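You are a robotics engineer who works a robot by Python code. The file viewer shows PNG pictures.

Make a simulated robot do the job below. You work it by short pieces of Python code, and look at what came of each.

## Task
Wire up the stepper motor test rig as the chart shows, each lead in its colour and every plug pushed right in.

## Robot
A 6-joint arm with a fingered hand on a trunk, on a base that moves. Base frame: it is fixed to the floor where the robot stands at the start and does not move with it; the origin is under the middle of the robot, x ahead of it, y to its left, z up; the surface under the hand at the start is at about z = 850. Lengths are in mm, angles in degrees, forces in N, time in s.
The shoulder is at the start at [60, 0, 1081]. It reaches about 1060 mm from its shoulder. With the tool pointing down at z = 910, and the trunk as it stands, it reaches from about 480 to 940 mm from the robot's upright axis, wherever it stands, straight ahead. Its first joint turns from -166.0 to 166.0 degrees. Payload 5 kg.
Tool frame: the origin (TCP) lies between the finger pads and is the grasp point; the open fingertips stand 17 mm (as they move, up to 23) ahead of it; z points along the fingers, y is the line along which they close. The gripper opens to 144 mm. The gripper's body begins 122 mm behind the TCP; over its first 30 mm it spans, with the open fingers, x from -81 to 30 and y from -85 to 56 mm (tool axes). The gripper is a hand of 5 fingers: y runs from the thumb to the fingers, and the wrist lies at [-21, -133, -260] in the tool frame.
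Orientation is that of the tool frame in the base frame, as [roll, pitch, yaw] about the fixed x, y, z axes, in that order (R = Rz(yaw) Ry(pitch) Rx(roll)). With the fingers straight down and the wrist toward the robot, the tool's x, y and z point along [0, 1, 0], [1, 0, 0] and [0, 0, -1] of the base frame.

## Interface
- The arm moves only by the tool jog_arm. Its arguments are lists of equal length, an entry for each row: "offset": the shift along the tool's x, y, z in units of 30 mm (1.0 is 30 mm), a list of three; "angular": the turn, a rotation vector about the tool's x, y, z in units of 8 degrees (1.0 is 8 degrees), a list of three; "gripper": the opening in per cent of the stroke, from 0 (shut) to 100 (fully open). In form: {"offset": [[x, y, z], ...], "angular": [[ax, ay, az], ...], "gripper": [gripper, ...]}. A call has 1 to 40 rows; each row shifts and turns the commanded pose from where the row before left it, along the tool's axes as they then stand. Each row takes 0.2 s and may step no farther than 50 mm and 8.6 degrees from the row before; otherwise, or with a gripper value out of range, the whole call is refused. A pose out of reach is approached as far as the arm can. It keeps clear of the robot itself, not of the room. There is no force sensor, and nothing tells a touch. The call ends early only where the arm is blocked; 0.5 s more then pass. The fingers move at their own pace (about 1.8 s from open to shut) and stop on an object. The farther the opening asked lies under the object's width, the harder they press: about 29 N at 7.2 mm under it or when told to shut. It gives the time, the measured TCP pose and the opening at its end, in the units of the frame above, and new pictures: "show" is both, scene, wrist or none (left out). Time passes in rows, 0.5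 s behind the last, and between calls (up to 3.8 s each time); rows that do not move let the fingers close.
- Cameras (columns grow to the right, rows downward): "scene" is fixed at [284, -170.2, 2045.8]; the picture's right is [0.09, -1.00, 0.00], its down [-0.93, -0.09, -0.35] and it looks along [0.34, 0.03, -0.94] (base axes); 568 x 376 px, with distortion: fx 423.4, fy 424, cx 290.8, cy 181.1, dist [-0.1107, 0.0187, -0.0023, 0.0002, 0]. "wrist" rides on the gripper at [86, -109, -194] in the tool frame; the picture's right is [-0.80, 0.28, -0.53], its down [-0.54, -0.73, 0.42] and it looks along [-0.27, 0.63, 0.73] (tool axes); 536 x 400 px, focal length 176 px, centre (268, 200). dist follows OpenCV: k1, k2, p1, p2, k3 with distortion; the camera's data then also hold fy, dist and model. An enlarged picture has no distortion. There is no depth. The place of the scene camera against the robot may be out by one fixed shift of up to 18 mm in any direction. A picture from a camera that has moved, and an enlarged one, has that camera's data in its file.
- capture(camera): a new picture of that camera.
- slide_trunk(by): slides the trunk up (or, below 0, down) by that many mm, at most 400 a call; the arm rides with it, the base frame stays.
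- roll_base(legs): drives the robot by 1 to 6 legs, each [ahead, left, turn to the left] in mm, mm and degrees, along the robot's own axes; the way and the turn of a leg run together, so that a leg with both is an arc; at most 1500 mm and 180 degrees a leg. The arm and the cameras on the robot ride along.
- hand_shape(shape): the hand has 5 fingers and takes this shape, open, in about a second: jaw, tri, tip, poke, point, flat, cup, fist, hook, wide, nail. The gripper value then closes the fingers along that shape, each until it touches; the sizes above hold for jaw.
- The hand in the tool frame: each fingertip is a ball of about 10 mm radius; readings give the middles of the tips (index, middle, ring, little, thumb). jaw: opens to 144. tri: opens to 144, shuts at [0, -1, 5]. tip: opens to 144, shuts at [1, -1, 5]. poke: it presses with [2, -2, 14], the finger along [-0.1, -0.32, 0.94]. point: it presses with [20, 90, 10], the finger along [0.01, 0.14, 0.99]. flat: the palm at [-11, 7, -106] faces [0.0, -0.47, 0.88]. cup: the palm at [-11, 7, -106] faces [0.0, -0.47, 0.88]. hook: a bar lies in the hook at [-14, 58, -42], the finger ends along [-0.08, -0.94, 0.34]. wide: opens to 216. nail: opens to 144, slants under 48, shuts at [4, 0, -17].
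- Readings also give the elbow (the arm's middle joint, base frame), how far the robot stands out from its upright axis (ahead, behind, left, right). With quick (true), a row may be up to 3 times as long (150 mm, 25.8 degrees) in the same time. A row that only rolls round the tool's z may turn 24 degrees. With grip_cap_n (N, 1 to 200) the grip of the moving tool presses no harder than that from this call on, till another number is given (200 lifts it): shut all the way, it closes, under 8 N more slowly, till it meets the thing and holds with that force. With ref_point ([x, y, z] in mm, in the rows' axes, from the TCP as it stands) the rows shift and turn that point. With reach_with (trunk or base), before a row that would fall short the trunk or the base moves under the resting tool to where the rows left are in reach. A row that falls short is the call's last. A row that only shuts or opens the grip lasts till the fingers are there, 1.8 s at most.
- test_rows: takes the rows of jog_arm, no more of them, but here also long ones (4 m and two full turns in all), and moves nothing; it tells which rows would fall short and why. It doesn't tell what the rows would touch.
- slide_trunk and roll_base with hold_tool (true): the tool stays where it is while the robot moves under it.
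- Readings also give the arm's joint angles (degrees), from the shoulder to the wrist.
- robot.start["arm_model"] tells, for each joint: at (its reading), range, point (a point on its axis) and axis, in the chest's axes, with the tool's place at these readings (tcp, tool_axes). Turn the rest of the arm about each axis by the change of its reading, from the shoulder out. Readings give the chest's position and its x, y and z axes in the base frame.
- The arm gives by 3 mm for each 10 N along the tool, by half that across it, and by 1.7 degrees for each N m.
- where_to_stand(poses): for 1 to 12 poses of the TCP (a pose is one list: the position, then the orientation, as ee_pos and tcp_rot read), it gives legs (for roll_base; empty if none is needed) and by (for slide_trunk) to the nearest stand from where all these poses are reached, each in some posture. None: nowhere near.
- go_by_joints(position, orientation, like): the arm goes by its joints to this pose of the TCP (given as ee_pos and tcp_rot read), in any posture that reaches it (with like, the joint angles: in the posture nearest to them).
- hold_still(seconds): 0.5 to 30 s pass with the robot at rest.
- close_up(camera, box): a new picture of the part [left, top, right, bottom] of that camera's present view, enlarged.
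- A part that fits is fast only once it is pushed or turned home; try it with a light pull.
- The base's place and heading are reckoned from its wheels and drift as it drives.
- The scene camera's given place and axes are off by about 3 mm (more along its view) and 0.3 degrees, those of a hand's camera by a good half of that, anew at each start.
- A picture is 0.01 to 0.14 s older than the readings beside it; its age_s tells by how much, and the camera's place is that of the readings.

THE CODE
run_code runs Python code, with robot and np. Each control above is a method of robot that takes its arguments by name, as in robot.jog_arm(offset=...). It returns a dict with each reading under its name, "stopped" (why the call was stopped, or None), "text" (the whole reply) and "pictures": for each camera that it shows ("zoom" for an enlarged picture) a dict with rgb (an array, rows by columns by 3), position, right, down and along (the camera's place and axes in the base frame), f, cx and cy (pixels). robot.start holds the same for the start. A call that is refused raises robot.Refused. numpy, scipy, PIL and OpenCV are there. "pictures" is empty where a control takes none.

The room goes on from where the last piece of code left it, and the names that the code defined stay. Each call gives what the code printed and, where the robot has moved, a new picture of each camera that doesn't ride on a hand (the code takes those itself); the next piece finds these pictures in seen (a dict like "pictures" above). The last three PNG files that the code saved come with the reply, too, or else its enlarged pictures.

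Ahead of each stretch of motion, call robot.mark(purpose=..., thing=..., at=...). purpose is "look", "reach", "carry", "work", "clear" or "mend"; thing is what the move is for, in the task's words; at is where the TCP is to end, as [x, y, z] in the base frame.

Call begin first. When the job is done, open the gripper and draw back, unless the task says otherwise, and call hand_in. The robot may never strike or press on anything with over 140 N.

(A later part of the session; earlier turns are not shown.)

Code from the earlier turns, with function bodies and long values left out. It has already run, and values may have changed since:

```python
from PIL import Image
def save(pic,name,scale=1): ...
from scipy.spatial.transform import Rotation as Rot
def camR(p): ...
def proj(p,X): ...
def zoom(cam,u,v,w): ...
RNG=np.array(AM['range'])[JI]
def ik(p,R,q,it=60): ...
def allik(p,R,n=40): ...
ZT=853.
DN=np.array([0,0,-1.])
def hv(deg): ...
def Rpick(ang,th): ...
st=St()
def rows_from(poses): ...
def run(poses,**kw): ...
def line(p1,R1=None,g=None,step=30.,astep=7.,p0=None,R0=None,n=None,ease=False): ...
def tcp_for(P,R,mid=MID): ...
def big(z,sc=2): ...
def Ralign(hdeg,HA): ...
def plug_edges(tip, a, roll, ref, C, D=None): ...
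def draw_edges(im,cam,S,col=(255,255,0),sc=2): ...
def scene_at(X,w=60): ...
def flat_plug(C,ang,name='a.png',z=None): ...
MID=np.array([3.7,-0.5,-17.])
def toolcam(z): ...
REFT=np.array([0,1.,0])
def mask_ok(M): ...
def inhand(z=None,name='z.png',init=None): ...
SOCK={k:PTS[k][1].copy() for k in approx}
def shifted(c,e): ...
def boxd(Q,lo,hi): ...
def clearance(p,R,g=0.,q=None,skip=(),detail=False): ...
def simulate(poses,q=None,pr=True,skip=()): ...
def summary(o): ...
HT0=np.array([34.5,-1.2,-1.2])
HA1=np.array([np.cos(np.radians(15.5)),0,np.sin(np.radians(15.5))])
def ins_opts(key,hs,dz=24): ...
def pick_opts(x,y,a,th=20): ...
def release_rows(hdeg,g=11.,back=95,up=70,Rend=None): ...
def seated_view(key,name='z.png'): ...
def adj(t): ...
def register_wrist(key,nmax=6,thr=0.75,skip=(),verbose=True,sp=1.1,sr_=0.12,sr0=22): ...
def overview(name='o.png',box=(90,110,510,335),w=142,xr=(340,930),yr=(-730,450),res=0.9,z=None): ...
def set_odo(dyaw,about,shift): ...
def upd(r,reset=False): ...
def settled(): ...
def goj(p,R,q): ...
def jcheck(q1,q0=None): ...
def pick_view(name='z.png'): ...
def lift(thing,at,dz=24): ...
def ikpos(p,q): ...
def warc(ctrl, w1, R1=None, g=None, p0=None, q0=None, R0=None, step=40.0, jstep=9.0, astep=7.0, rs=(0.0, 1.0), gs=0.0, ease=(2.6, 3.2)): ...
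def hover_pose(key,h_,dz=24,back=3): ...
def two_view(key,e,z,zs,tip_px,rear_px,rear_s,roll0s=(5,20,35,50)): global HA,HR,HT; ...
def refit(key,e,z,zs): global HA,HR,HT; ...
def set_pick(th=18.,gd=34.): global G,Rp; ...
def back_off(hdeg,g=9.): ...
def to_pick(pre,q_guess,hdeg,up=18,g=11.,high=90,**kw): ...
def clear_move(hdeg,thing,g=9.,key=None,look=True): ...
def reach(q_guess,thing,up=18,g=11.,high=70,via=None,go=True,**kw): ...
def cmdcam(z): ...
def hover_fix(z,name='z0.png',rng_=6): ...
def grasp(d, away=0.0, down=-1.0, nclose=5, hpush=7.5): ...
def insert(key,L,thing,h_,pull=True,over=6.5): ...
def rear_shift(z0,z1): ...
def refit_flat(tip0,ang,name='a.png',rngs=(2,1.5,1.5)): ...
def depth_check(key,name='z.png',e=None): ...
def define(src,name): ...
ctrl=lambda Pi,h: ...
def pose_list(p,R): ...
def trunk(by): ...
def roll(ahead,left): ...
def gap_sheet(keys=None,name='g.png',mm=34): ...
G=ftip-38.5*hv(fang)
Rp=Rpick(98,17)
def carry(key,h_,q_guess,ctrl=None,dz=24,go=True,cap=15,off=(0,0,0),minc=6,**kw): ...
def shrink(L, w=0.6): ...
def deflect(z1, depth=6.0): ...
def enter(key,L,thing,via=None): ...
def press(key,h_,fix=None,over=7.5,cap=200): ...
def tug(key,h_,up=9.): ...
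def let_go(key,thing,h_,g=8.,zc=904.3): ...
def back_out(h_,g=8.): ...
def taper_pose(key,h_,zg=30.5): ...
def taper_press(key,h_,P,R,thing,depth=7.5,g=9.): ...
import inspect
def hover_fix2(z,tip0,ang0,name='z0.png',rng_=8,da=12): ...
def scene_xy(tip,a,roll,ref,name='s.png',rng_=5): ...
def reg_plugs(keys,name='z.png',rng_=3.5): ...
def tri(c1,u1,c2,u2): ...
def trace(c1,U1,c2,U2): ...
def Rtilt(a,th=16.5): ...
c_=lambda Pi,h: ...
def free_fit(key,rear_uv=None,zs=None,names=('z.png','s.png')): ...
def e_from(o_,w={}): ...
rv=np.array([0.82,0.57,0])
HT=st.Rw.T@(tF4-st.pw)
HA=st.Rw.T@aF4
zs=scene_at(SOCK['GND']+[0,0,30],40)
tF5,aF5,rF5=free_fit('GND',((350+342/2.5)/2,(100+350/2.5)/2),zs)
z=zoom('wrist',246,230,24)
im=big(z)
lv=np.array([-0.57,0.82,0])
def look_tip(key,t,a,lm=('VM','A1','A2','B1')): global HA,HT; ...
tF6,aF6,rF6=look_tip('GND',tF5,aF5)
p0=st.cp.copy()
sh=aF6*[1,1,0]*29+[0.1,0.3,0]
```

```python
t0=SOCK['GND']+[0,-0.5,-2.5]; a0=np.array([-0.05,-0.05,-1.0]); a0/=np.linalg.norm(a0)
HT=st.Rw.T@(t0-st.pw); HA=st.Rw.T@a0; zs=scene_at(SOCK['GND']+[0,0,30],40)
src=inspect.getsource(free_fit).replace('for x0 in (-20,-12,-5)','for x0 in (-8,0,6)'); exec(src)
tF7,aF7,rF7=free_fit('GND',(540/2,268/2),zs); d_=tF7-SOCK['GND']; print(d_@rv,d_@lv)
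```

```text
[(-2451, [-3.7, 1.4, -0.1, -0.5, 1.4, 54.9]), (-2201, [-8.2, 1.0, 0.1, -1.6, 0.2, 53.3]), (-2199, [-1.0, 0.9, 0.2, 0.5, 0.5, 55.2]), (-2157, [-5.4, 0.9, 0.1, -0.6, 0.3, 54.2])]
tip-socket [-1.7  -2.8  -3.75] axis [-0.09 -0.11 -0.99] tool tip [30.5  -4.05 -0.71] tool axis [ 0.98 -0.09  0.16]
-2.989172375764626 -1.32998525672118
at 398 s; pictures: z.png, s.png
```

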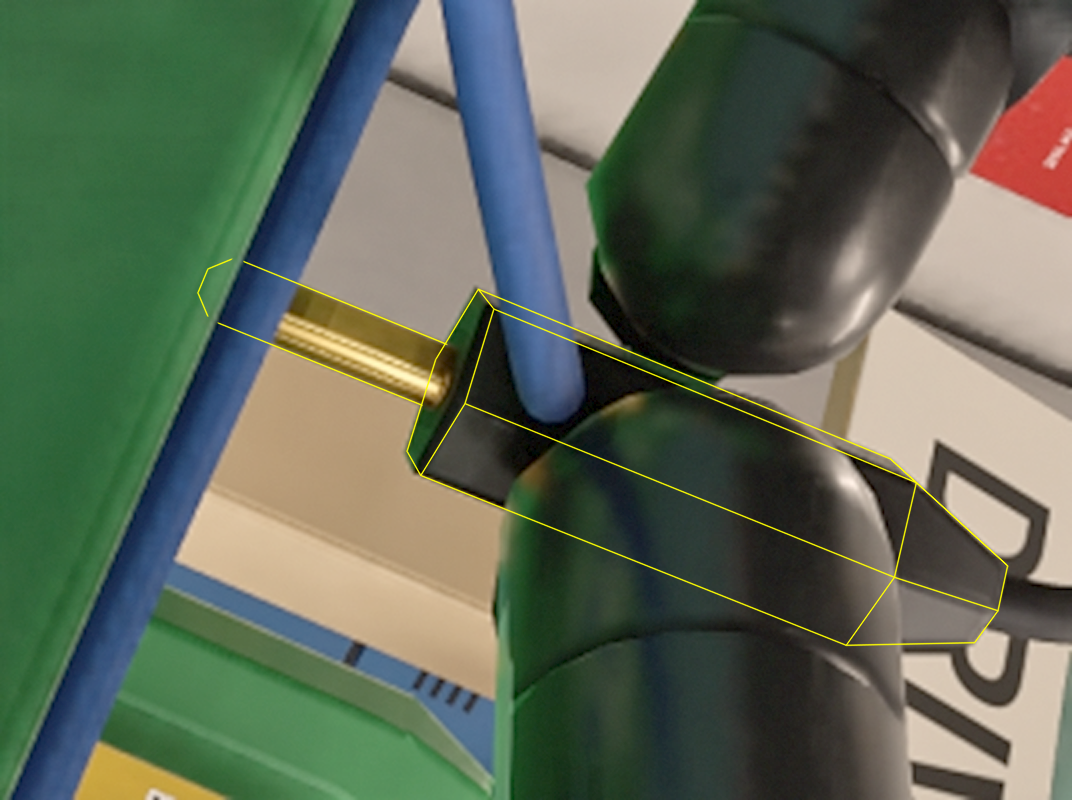

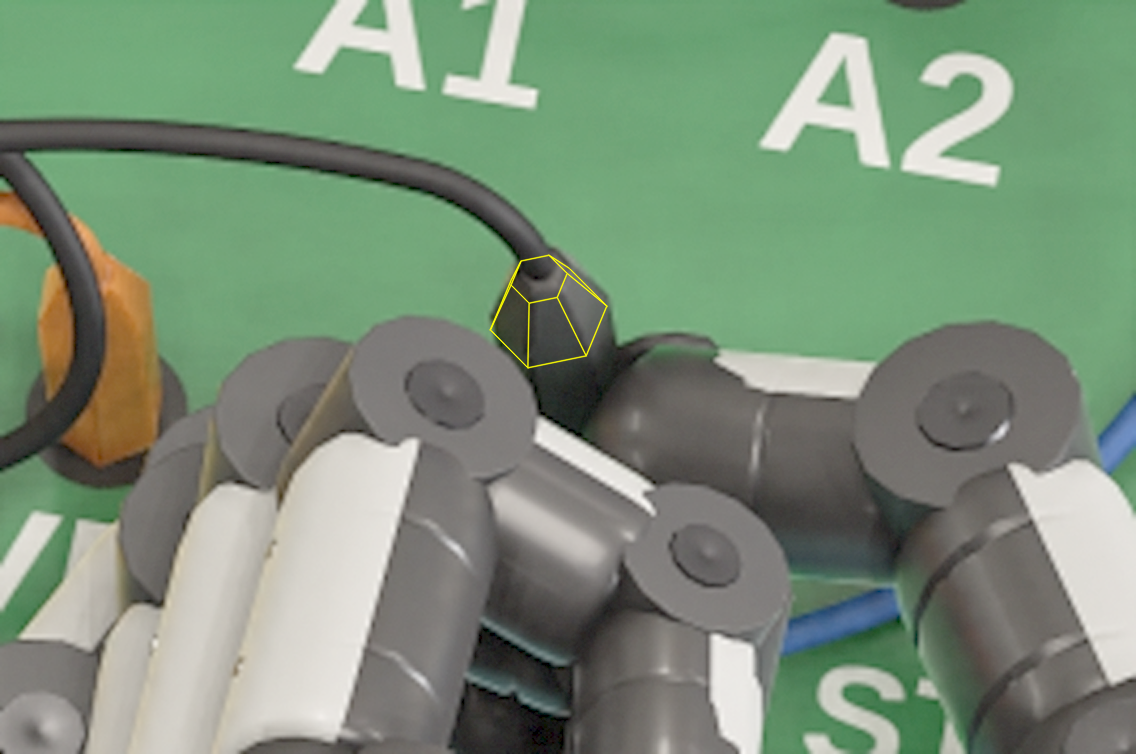

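```python
p0=st.cp.copy(); sh=np.array([-2.6,-2.8,0])
run([(p0+sh*t+[0,0,z_],st.cR,0.) for t,z_ in ((.25,.2),(.6,.2),(.9,-0.2),(1,-1.2),(1,-2.4))],grip_cap_n=16); settled()
z=zoom('wrist',260,234,50); im=big(z); Image.fromarray(np.clip(255*(im/255.)**0.6,0,255).astype(np.uint8)).save('z.png')
zs=scene_at(SOCK['GND']+[0,0,30],40); cs=adj(zs); im=big(zs,2); im=np.clip(255*(im/255.)**0.5,0,255).astype(np.uint8)
t0=SOCK['GND']+[0,0,-4]; draw_edges(im,cs,[s for s in plug_edges(t0,DN,rF7,st.Rw@REFT,cs['position']) if (t0-s[0])@DN>42 and (t0-s[1])@DN>42]); Image.fromarray(im).save('s.png')
```

```text
t 398.8 stop None pos [776.17 -84.7  925.6 ] err [-1.36  2.15  3.48] rot err [-0.18  0.03  0.11] w 0.1 tips [6.0, 11.4, -14.8] [2.2, -13.4, -16.8] q [ 22.3  52.5  80.4 -62.8 -79.5 -10.1] chest 1080.9
settled [777.97 -84.1  926.08] err [0.44 2.75 3.96] rot err [-0.13 -0.01  0.23]
at 399 s; pictures: scene, z.png, s.png
```

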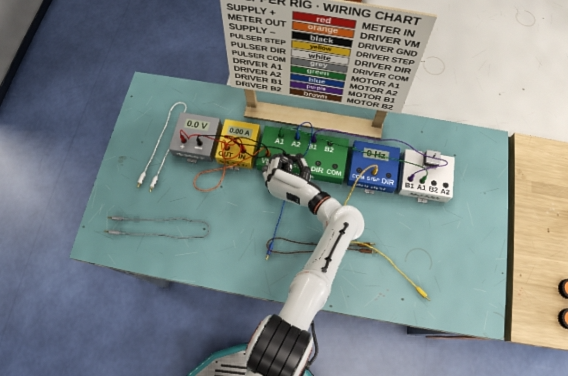

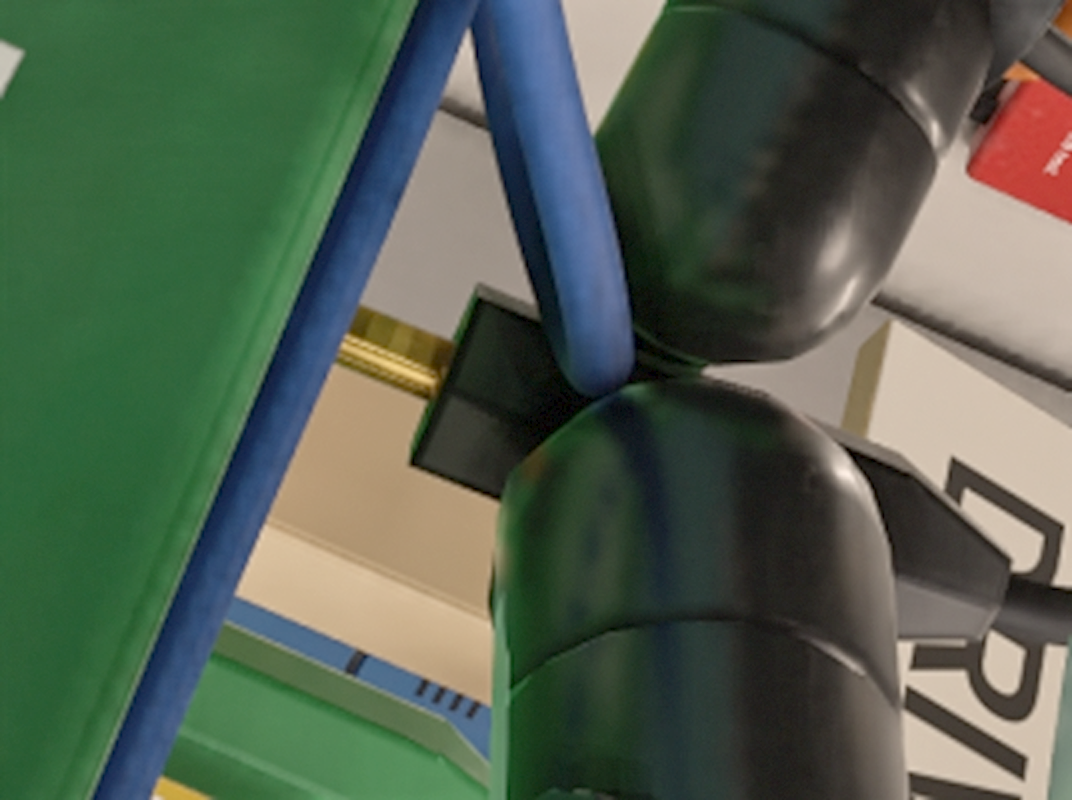

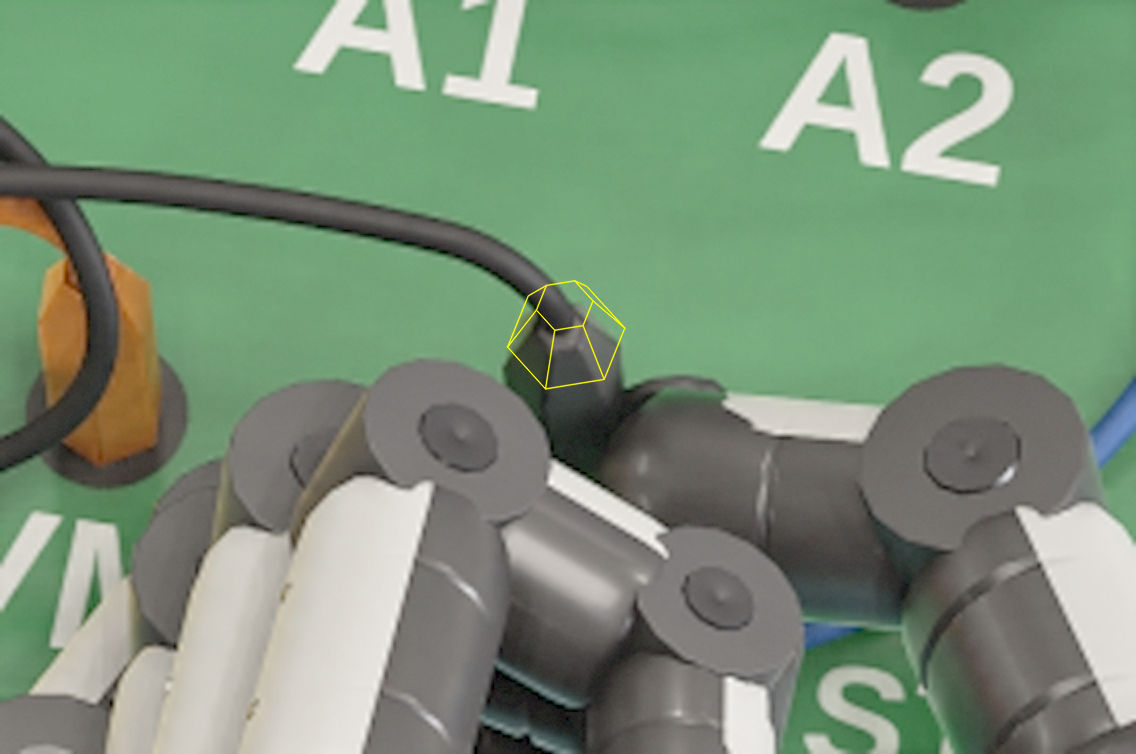

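```python
p0=st.cp.copy(); sh=np.array([0.6,1.0,0]); HR=rF7
run([(p0+sh*min(1,t*3)+[0,0,-16.0*t],st.cR,0.) for t in (.06,.28,.53,.77,.94,1,1)],grip_cap_n=200)
st.e=np.array([0.6,-1.0,0,0,0,0]); _=depth_check('GND','z2.png',st.e)
```

```text
t 400.3 stop None pos [776.57 -84.7  912.2 ] err [-1.56  1.15  6.08] rot err [-0.28 -0.3   0.03] w 0.1 tips [4.9, 10.9, -14.5] [0.7, -14.1, -15.7] q [ 22.2  54.2  79.7 -62.2 -79.6 -11.4] chest 1081.5
camera height corrected by 2.2
camera [ 593.67 -226.56  880.94] px/mm at plug 13.9
at 400 s; pictures: scene, z2.png
```

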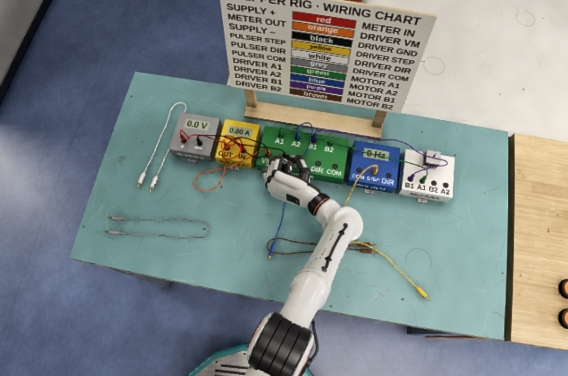

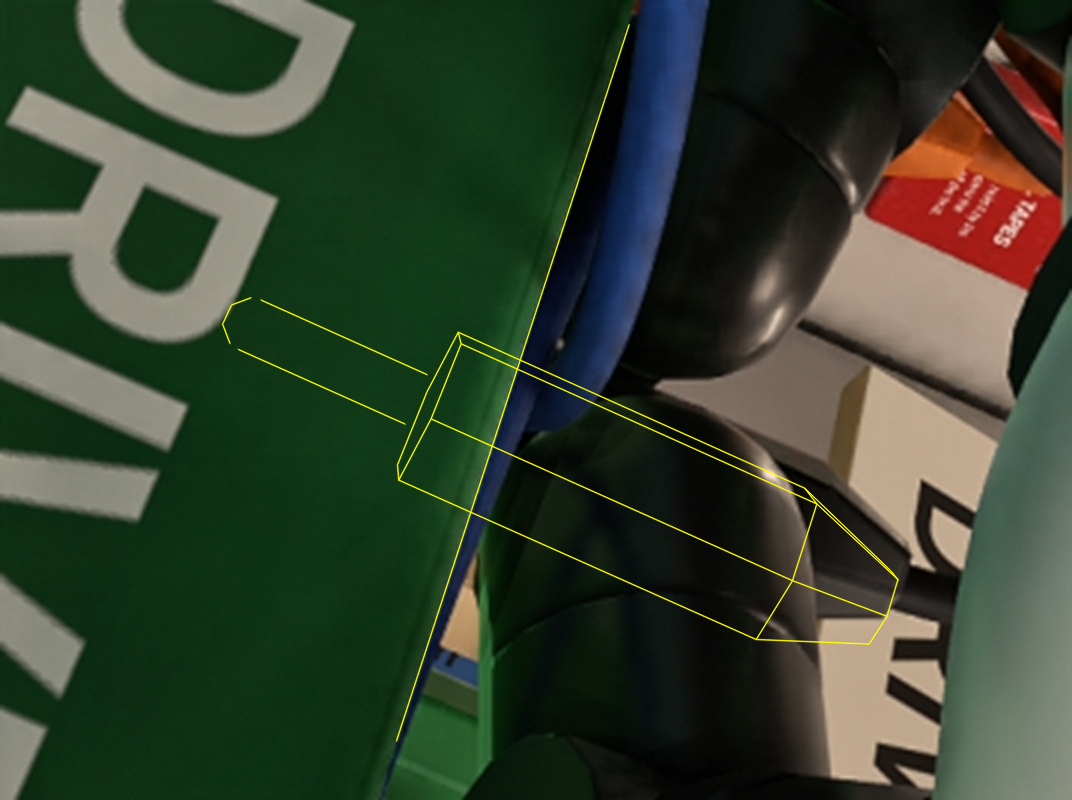

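```python
tug('GND',10); let_go('GND','second black plug',10); save(zoom('wrist',255,235,110),'w.png',2)
```

```text
t 401.6 stop None pos [777.97 -84.6  916.3 ] err [-0.55  1.18  1.18] rot err [-0.26  0.01  0.02] w 0.1 tips [4.6, 10.7, -14.4] [2.9, -13.8, -16.1] q [ 22.2  53.3  80.3 -62.5 -79.4 -10.9] chest 1080.6
camera height corrected by 1.0
camera [ 593.88 -226.87  886.13] px/mm at plug 13.9
t 403.3 stop None pos [779.38 -85.99 935.1 ] err [ 0.85 -0.21  2.  ] rot err [-0.26  0.01  0.02] w 12.1 tips [5.0, 16.7, -16.1] [3.3, -16.8, -18.0] q [ 22.2  51.6  80.1 -63.4 -79.2  -9.1] chest 1080.7
camera z 905.1283147471289
at 403 s; pictures: scene, z.png, g.png, w.png
```

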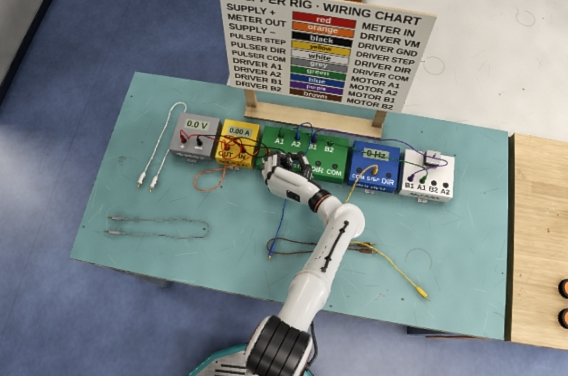

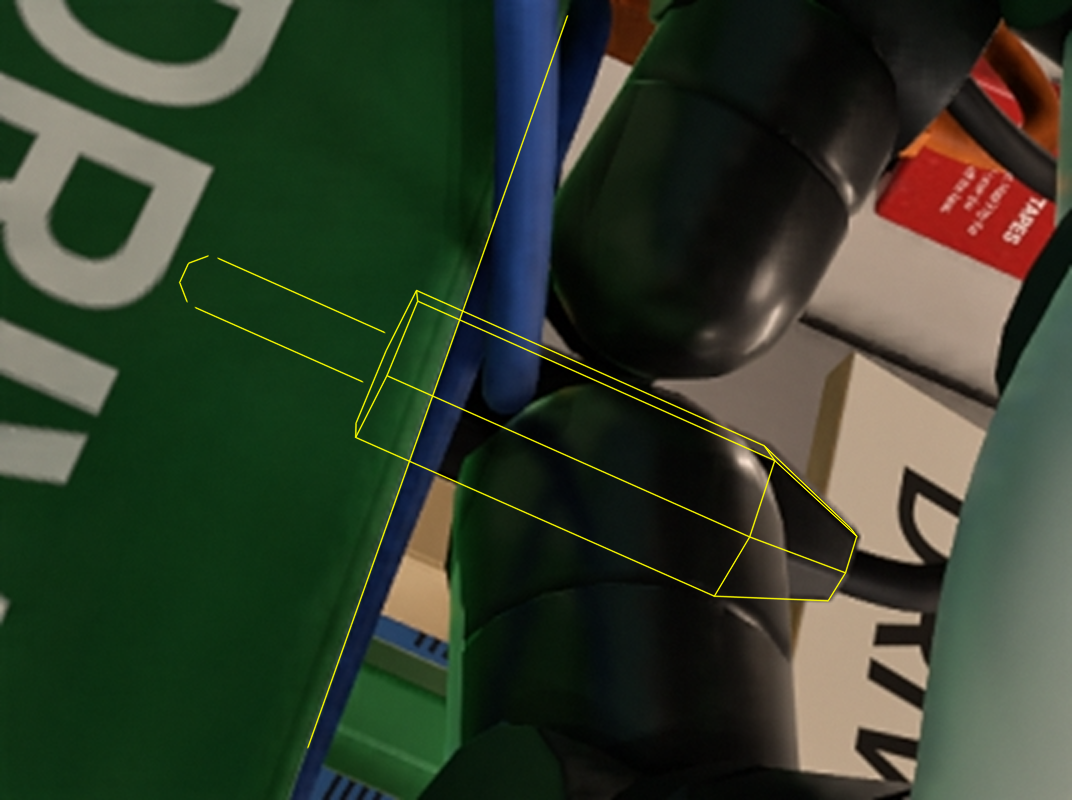

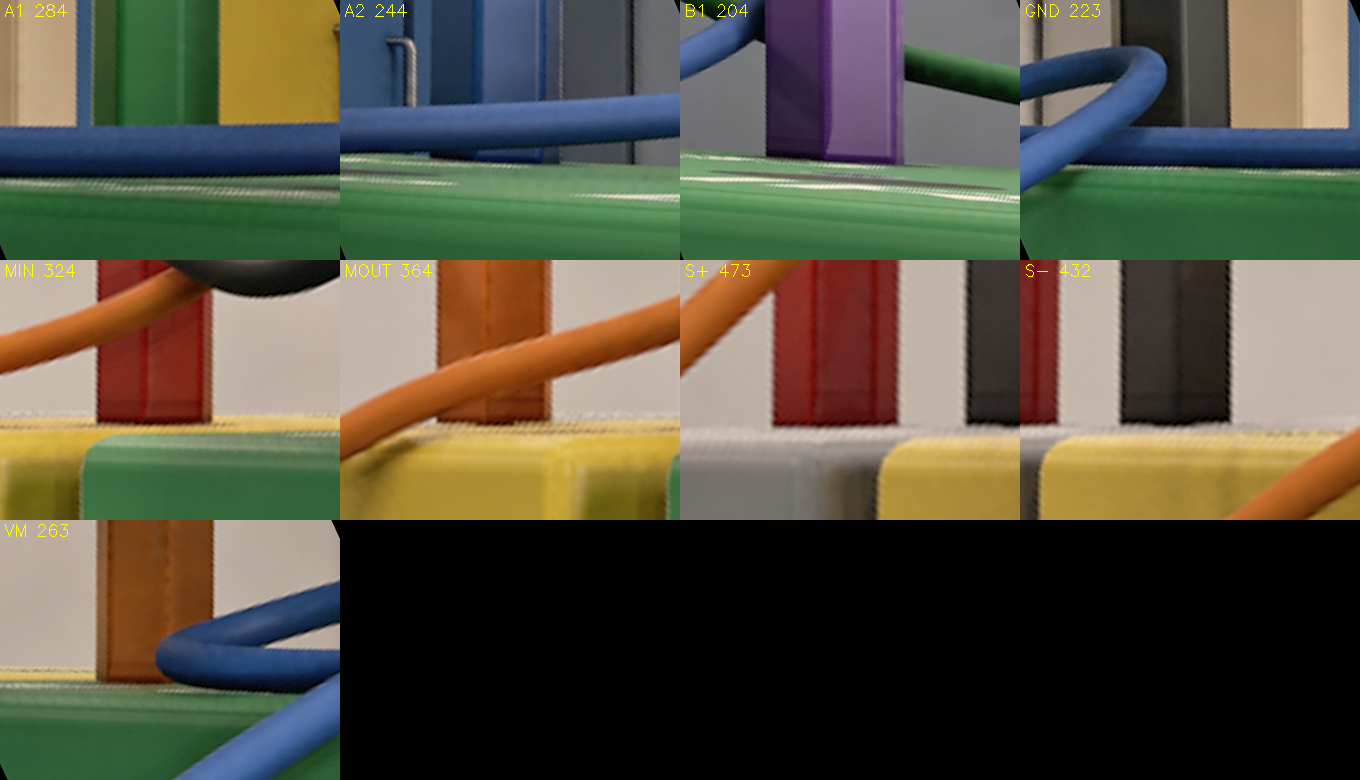

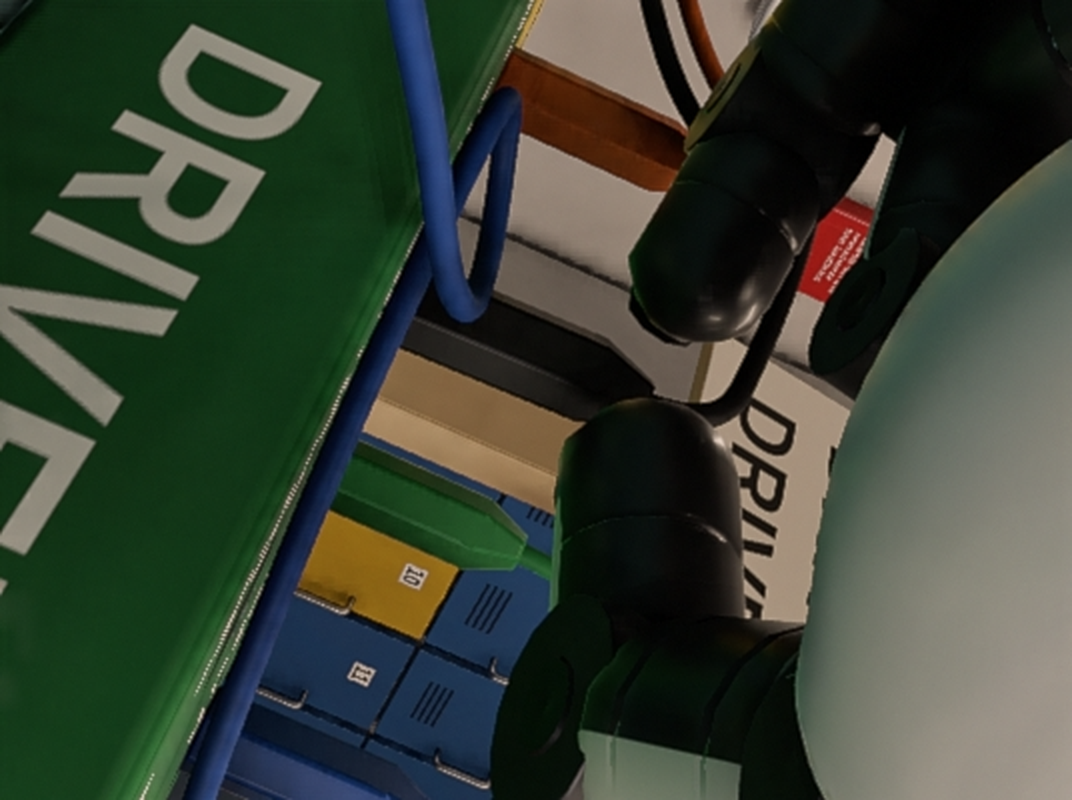

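```python
o_=reg_plugs(['VM','GND','A1','B1'],'z.png')
```

```text
VM n [-0.71  0.7   0.  ] seen off: side 1.72 up -0.42 score 3002
GND n [-0.61  0.79  0.  ] seen off: side 2.29 up -0.54 score 2494
A1 n [-0.53  0.85  0.  ] seen off: side 1.45 up 0.03 score 2927
B1 n [-0.23  0.97  0.  ] seen off: side 1.33 up -0.17 score 3571
at 403 s; pictures: none, as the robot has not moved
```

```python
ts=overview('o.png',box=(230,130,470,320),xr=(360,900),yr=(-620,20),res=0.6)
ftip,fang,froll=flat_plug((425,-505),-130)
pick_opts(ftip[0]+24,ftip[1]+28,fang,17); ins_opts('STEP',[0,5,10,15])
```

```text
tip [ 405.84 -527.46  856.46] ang -131.6 roll 8.8
pick []
STEP 0 [[24, 47, 86, 80, 72, 128], [24, 47, 86, -60, -72, -13]] {'bench': (np.float64(16.0), 24), 'boxes': (np.float64(5.6), 6), 'GND': (np.float64(4.5), 7)}
STEP 5 [[25, 49, 81, -64, -77, -7], [25, 49, 81, 73, 77, 129]] {'bench': (np.float64(16.0), 24), 'boxes': (np.float64(5.6), 6), 'GND': (np.float64(8.3), 7)}
STEP 10 [[26, 52, 75, -67, -83, -2], [26, 52, 75, 66, 83, 130]] {'bench': (np.float64(16.0), 24), 'boxes': (np.float64(5.6), 6), 'GND': (np.float64(12.2), 7)}
STEP 15 [[27, 56, 68, -68, -89, 3], [27, 56, 68, 59, 89, 131]] {'bench': (np.float64(16.0), 24), 'boxes': (np.float64(5.6), 6), 'GND': (np.float64(15.9), 7)}
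at 403 s; pictures: o.png, a.png
```

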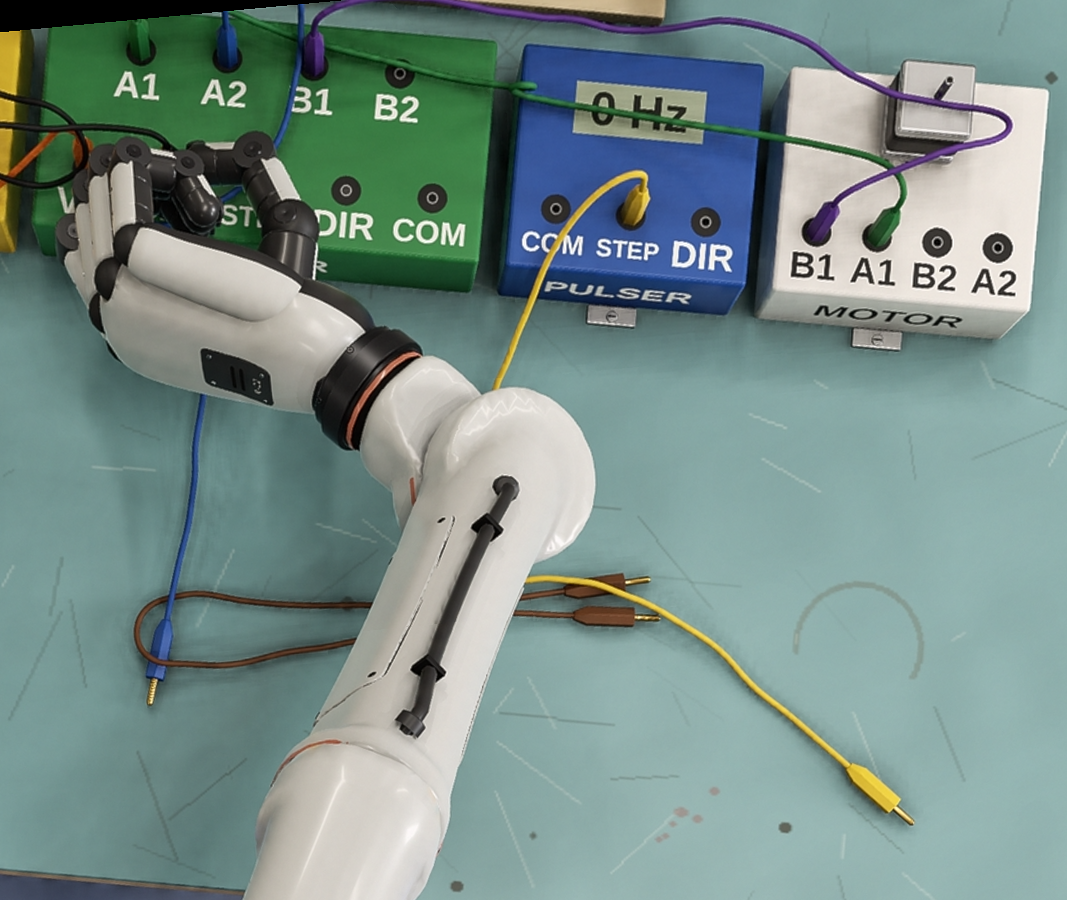

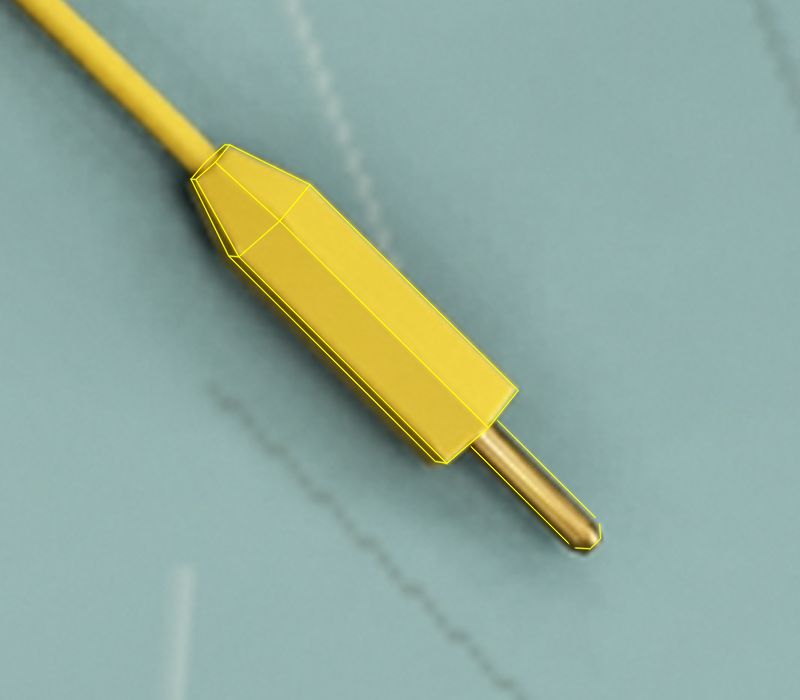

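```python
print(st.ch, st.r['robot x, y, heading']); print(robot.start['arm_model'] if False else '')
def pickp(x,y,a,th=17):
    R=Rpick(a,th); return tcp_for([x,y,ZT+10],R,MID),R
def insp(key,h_,dz=0):
    R=Ralign(h_,HA1); return SOCK[key]+[0,0,dz]-R@HT0,R
T={'ypick':pickp(430,-500,-131.6),'STEP':insp('STEP',10),'brown':pickp(535,-335,-90),'mB2':insp('mB2',10),'B2':insp('B2',10),'blue':pickp(510,-72,175),'mA2':insp('mA2',6)}
for b in ((-90,-140),(-40,-140),(0,-140),(-40,-220),(0,-260)):
    ch=st.ch+[b[0]+90,b[1]+20,0]; print('base',b)
    for k,(p,R) in T.items(): print('   ',k,[np.round(q).astype(int).tolist() for q in allik(p-ch,R,14)])
```

```text
[ -86.22  -23.41 1080.7 ] [-91.3, -20.4, -0.0]

base (-90, -140)
    ypick [[31, 62, 51, -58, 135, 146], [31, 62, 51, -137, -135, 67]]
    STEP [[16, 49, 86, -59, -74, -14], [16, 49, 86, 79, 74, 125]]
    brown [[8, 57, 60, -156, -122, 43], [8, 57, 60, -61, 122, 139]]
    mB2 []
    B2 [[21, 62, 61, -67, -77, 1], [21, 62, 61, 69, 77, 137]]
    blue [[6, 44, 83, 12, 88, -130], [6, 44, 83, -116, -88, 102]]
    mA2 []
base (-40, -140)
    ypick [[33, 53, 67, -146, -123, 58], [33, 53, 67, -51, 123, 153]]
    STEP [[17, 43, 97, 80, 76, 118], [17, 43, 97, -57, -76, -19]]
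    brown [[9, 49, 76, -162, -112, 39], [9, 49, 76, -55, 112, 146]]
    mB2 [[48, 76, 35, 41, 111, 132], [48, 76, 35, -68, -111, 24]]
    B2 [[22, 54, 76, -65, -79, -6], [22, 54, 76, 71, 79, 129]]
    blue [[7, 38, 95, 15, 84, -132], [7, 38, 95, -117, -84, 97]]
    mA2 [[50, 78, 31, -68, -109, 26], [50, 78, 31, 42, 109, 136]]
base (0, -140)
    ypick [[35, 48, 77, -48, 116, 156], [35, 48, 77, -151, -116, 53]]
    STEP [[18, 39, 105, -56, -78, -22], [18, 39, 105, 80, 78, 114]]
    brown [[9, 43, 86, -52, 106, 150]]
    mB2 [[50, 68, 50, 39, 111, 125], [50, 68, 50, -68, -111, 17]]
    B2 [[24, 49, 85, -63, -81, -11], [24, 49, 85, 71, 81, 123]]
    blue [[7, 33, 104, 17, 80, -133], [7, 33, 104, -117, -80, 93]]
    mA2 [[52, 69, 47, -69, -109, 18], [52, 69, 47, 41, 109, 128]]
base (-40, -220)
    ypick [[27, 47, 79, -43, 116, 163], [27, 47, 79, -146, -116, 60]]
    STEP [[9, 41, 101, 90, 71, 117], [9, 41, 101, -51, -71, -24]]
    brown [[1, 47, 78, -52, 113, 151], [1, 47, 78, -157, -113, 46]]
    mB2 [[43, 61, 62, 47, 102, 125], [43, 61, 62, -69, -102, 8]]
    B2 [[15, 51, 83, 79, 73, 127], [15, 51, 83, -60, -73, -13]]
    blue [[-1, 37, 96, 21, 78, -125], [-1, 37, 96, -115, -78, 99]]
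    mA2 [[45, 62, 61, -69, -100, 8], [45, 62, 61, 49, 100, 127]]
base (0, -260)
    ypick [[26, 39, 92, -149, -107, 57], [26, 39, 92, -38, 107, 169]]
    STEP [[5, 36, 110, -45, -70, -30], [5, 36, 110, 96, 70, 111]]
    brown [[-2, 42, 88, -158, -108, 47], [-2, 42, 88, -47, 108, 158]]
    mB2 [[43, 52, 79, 49, 99, 118], [43, 52, 79, -69, -99, -1]]
    B2 [[13, 44, 94, 84, 72, 120], [13, 44, 94, -55, -72, -20]]
    blue [[-5, 32, 104, 26, 73, -123], [-5, 32, 104, -114, -73, 97]]
    mA2 [[45, 53, 78, -69, -98, -1], [45, 53, 78, 51, 98, 119]]
at 403 s; pictures: none, as the robot has not moved
```

```python
set_pick(th=17,gd=37); Ph=tcp_for(G+[0,0,18],Rp,MID); DB=np.array([50.,-200,0]); Pq=Ph-DB+[0,0,50]
q1,ok=ik(Pq-st.ch,Rp,[27,47,79,-146,-116,60]); print(ok,q1,RNG.T)
h=hv(10); p0=st.cp.copy(); ps0=[(p0-h*a+[0,0,b],st.cR,8.) for a,b in ((6,0.5),(19,3),(37,11))]
ps=ps0+warc([p0-h*110+[0,0,70],Pq+[60,30,110],Pq],q1,R1=Rp,g=11.,p0=ps0[-1][0],rs=(0.05,0.95),ease=(1.3,3.2))
o=simulate(ps,pr=False,skip=('GND',)); print(summary(o)); print([np.round(p[0]).tolist() for p in ps])
if all(x[1] for x in o) and min(x[4][0] for x in o)>8:
    robot.mark(purpose='clear',thing='second black plug',at=ps0[-1][0].tolist()); 
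    print(robot.test_rows(**rows_from(ps))['text'][:200])
```

```text
True [  27.28   41.35   77.77 -140.21 -125.78   65.1 ] [[-164.  -84.    2. -164. -164. -172.]
 [ 164.  118.  147.  164.  164.  172.]]
{'ok': True, 'n': 22, 'maxstep': np.float64(7.0), 'travel': 92, 'sv': 60, 'clr': [(22, 'boxes'), (33, 'boxes'), (80, 'boxes'), (128, 'bench'), (135, 'bench'), (137, 'bench'), (136, 'bench'), (131, 'bench'), (123, 'bench'), (105, 'bench'), (77, 'bench')], 'q': array([  27.,   41.,   78., -140., -126.,   65.])}
[[773.0, -87.0, 934.0], [760.0, -89.0, 936.0], [742.0, -92.0, 944.0], [719.0, -99.0, 959.0], [688.0, -113.0, 972.0], [657.0, -129.0, 981.0], [627.0, -147.0, 987.0], [602.0, -161.0, 990.0], [581.0, -174.0, 992.0], [562.0, -186.0, 992.0], [544.0, -197.0, 991.0], [527.0, -208.0, 990.0], [511.0, -218.0, 988.0], [495.0, -229.0, 985.0], [479.0, -239.0, 982.0], [464.0, -249.0, 977.0], [447.0, -259.0, 971.0], [431.0, -270.0, 963.0], [414.0, -281.0, 952.0], [397.0, -291.0, 937.0], [385.0, -298.0, 922.0], [379.0, -301.0, 913.0]]
every row is in reach
fingertips at the last pose, as now bent (base frame): [[366.0, -289.0, 932.0], [402.0, -281.0, 976.0], [423.0, -265.0, 980.0], [437.0, -252.0, 984.0], [392.0, -310.0, 933.0]]
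at 403 s; pictures: scene
```

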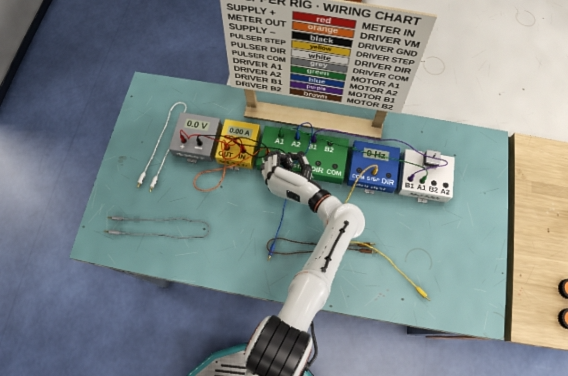

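```python
robot.mark(purpose='reach',thing='yellow plug',at=tcp_for(G,Rp,MID).tolist())
run(ps); r=roll(50,-200); print(r['text'][:900])
save(zoom('wrist',262,250,200),'w.png',2); ts=overview('o.png',box=(150,110,470,320),xr=(360,920),yr=(-620,260),res=0.7)
```

```text
t 408.9 stop None pos [ 377.95 -299.96  914.7 ] err [-1.11  0.56  1.88] rot err [-0.28 -0.01  0.3 ] w 15.0 tips [4.7, 18.3, -15.5] [2.6, -19.2, -17.8] q [  27.4   40.9   78.  -140.5 -125.7   65.1] chest 1080.2
[-91.3, -20.4, -0.0] [-39.9, -221.3, 0.3] chest moved [  51.62 -197.74    0.6 ] None
t 410.5 stop None pos [ 430.26 -493.89  916.  ] err [-0.31  5.94  3.18] rot err [-0.26 -0.15  0.53] w 15.0 tips [4.7, 18.3, -15.5] [2.6, -19.2, -17.8] q [  27.3   40.8   78.1 -140.4 -125.7   65.1] chest 1080.8
time_s: 410.5
ee_pos: [428.0, -493.8, 916.0]
tcp_rot: [-179.7, -17.1, -131.3]
gripper_width: 15.0
shape: nail
fingertips: [[4.7, 18.3, -15.5], [-10.9, -5.0, -66.8], [-34.8, -9.8, -78.6], [-52.5, -12.1, -87.3], [2.6, -19.2, -17.8]]
joint angles: [27.3, 40.8, 0.0, 78.1, -140.4, -125.7, 65.1]
elbow: [251.6, -338.1, 1324.1]
trunk travel left (down, up): [-490.0, 100.0]
robot x, y, heading: [-39.9, -221.3, 0.3]
stands out: [694.0, 319.0, 319.0, 395.0]
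chest position: [-37.5, -219.8, 1080.8]
chest axes: [[1.0, 0.0058, -0.0011], [-0.0058, 1.0, -0.0001], [0.0011, 0.0001, 1.0]]
at 411 s; pictures: scene, w.png, o.png
```

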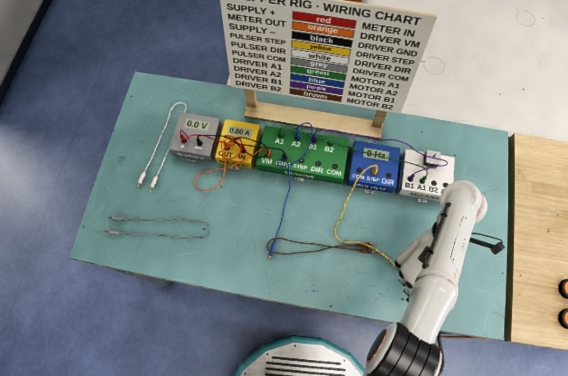

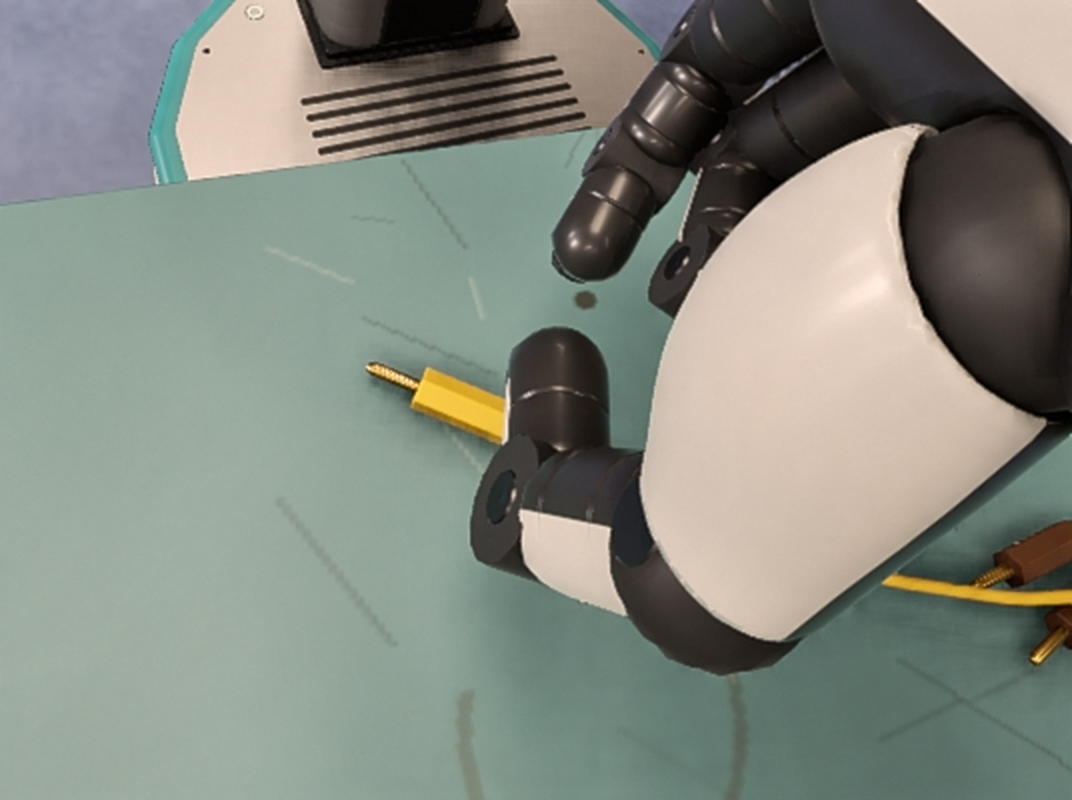

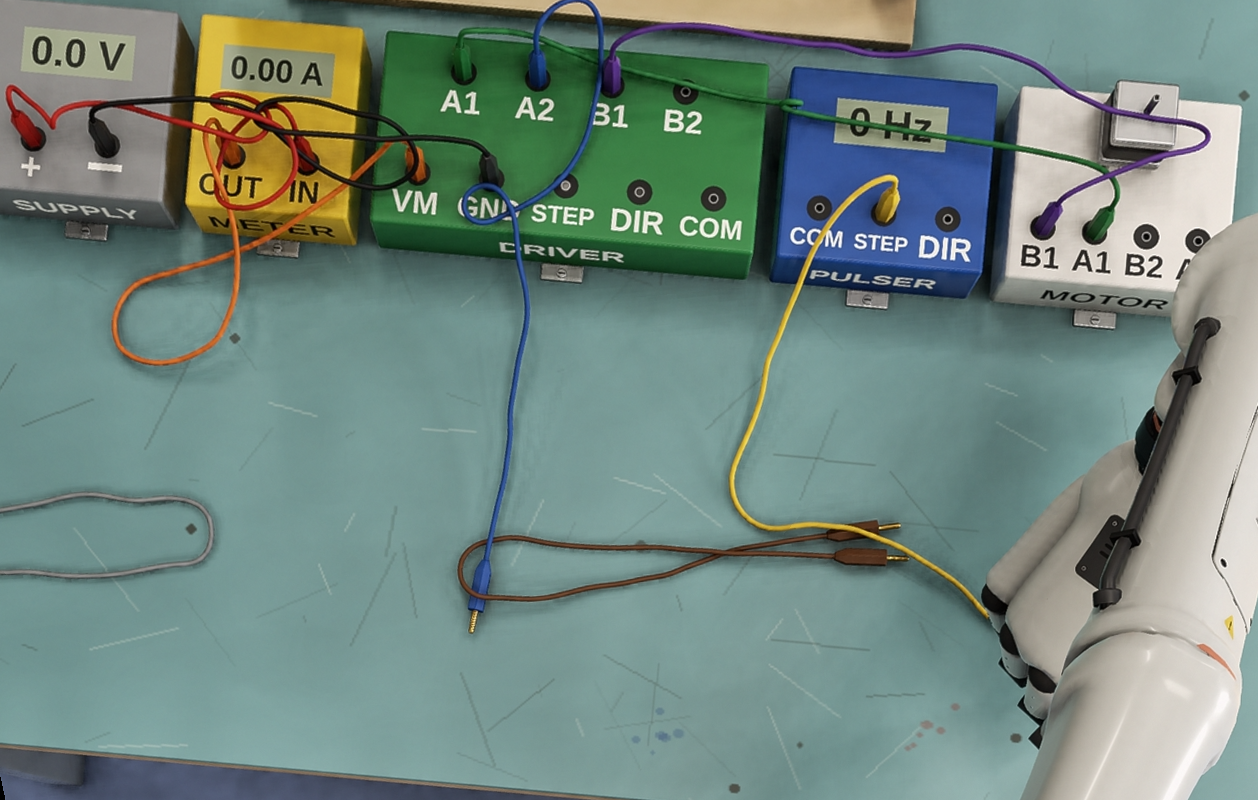

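```python
Rz_=Rot.from_euler('z',0.33,degrees=True).as_matrix(); b_=np.array([-39.9,-221.3,0]); st.cp=b_+Rz_@(st.cp-b_); st.cR=Rz_@st.cR
run(line(Ph,Rp,n=4,ease=True)); z=pick_view(); d=hover_fix(z,rng_=8)
```

```text
t 412.0 stop None pos [ 427.77 -498.8   864.8 ] err [-1.29  1.72  1.98] rot err [-0.28 -0.01  0.1 ] w 15.0 tips [4.7, 18.3, -15.5] [2.6, -19.2, -17.8] q [  27.8   44.7   79.3 -144.9 -118.    61. ] chest 1080.9
plug seen off by [ 1.87 -0.73  0.  ]
at 412 s; pictures: scene, z.png, z0.png
```

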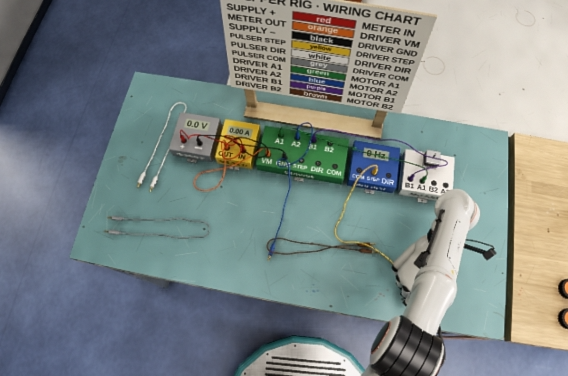

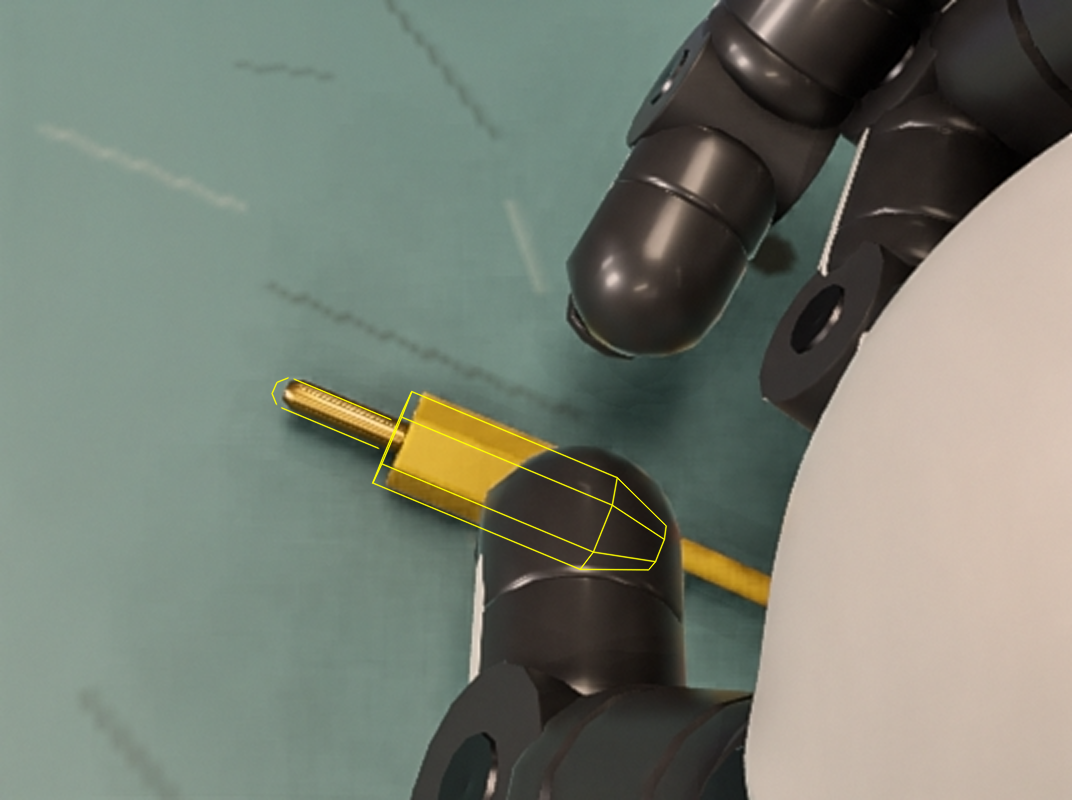

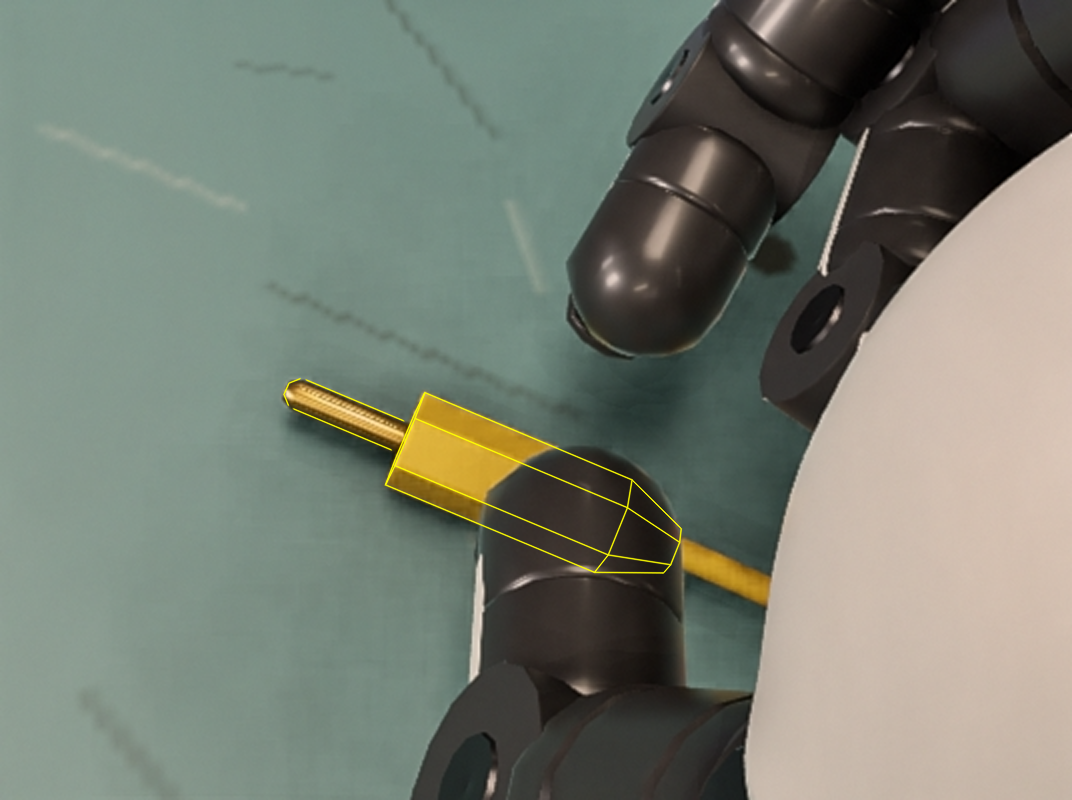

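```python
grasp(d,down=-0.7); lift('yellow plug',SOCK['STEP']+[0,0,55]); HT,HA,HR=inhand()
```

```text
t 414.7 stop None pos [ 428.88 -499.3   846.7 ] err [-2.05  1.95  2.58] rot err [-0.21  0.06  0.07] w 3.2 tips [5.1, 11.7, -15.6] [2.7, -14.0, -17.5] q [  27.7   46.5   79.  -146.1 -115.8   60. ] chest 1080.9
t 415.7 stop None pos [ 429.88 -500.89  870.5 ] err [-1.05  0.35  2.38] rot err [-0.28 -0.01  0.1 ] w 3.1 tips [5.0, 12.1, -16.0] [2.5, -14.2, -16.6] q [  27.9   44.5   78.5 -144.2 -119.4   61.6] chest 1080.9
in hand: score 2672 tip [37.66  0.06  1.89] a [0.954, 0.016, 0.299] theta 17.4 roll 34.5 grip at 34.9
at 416 s; pictures: scene, z1.png, z.png
```

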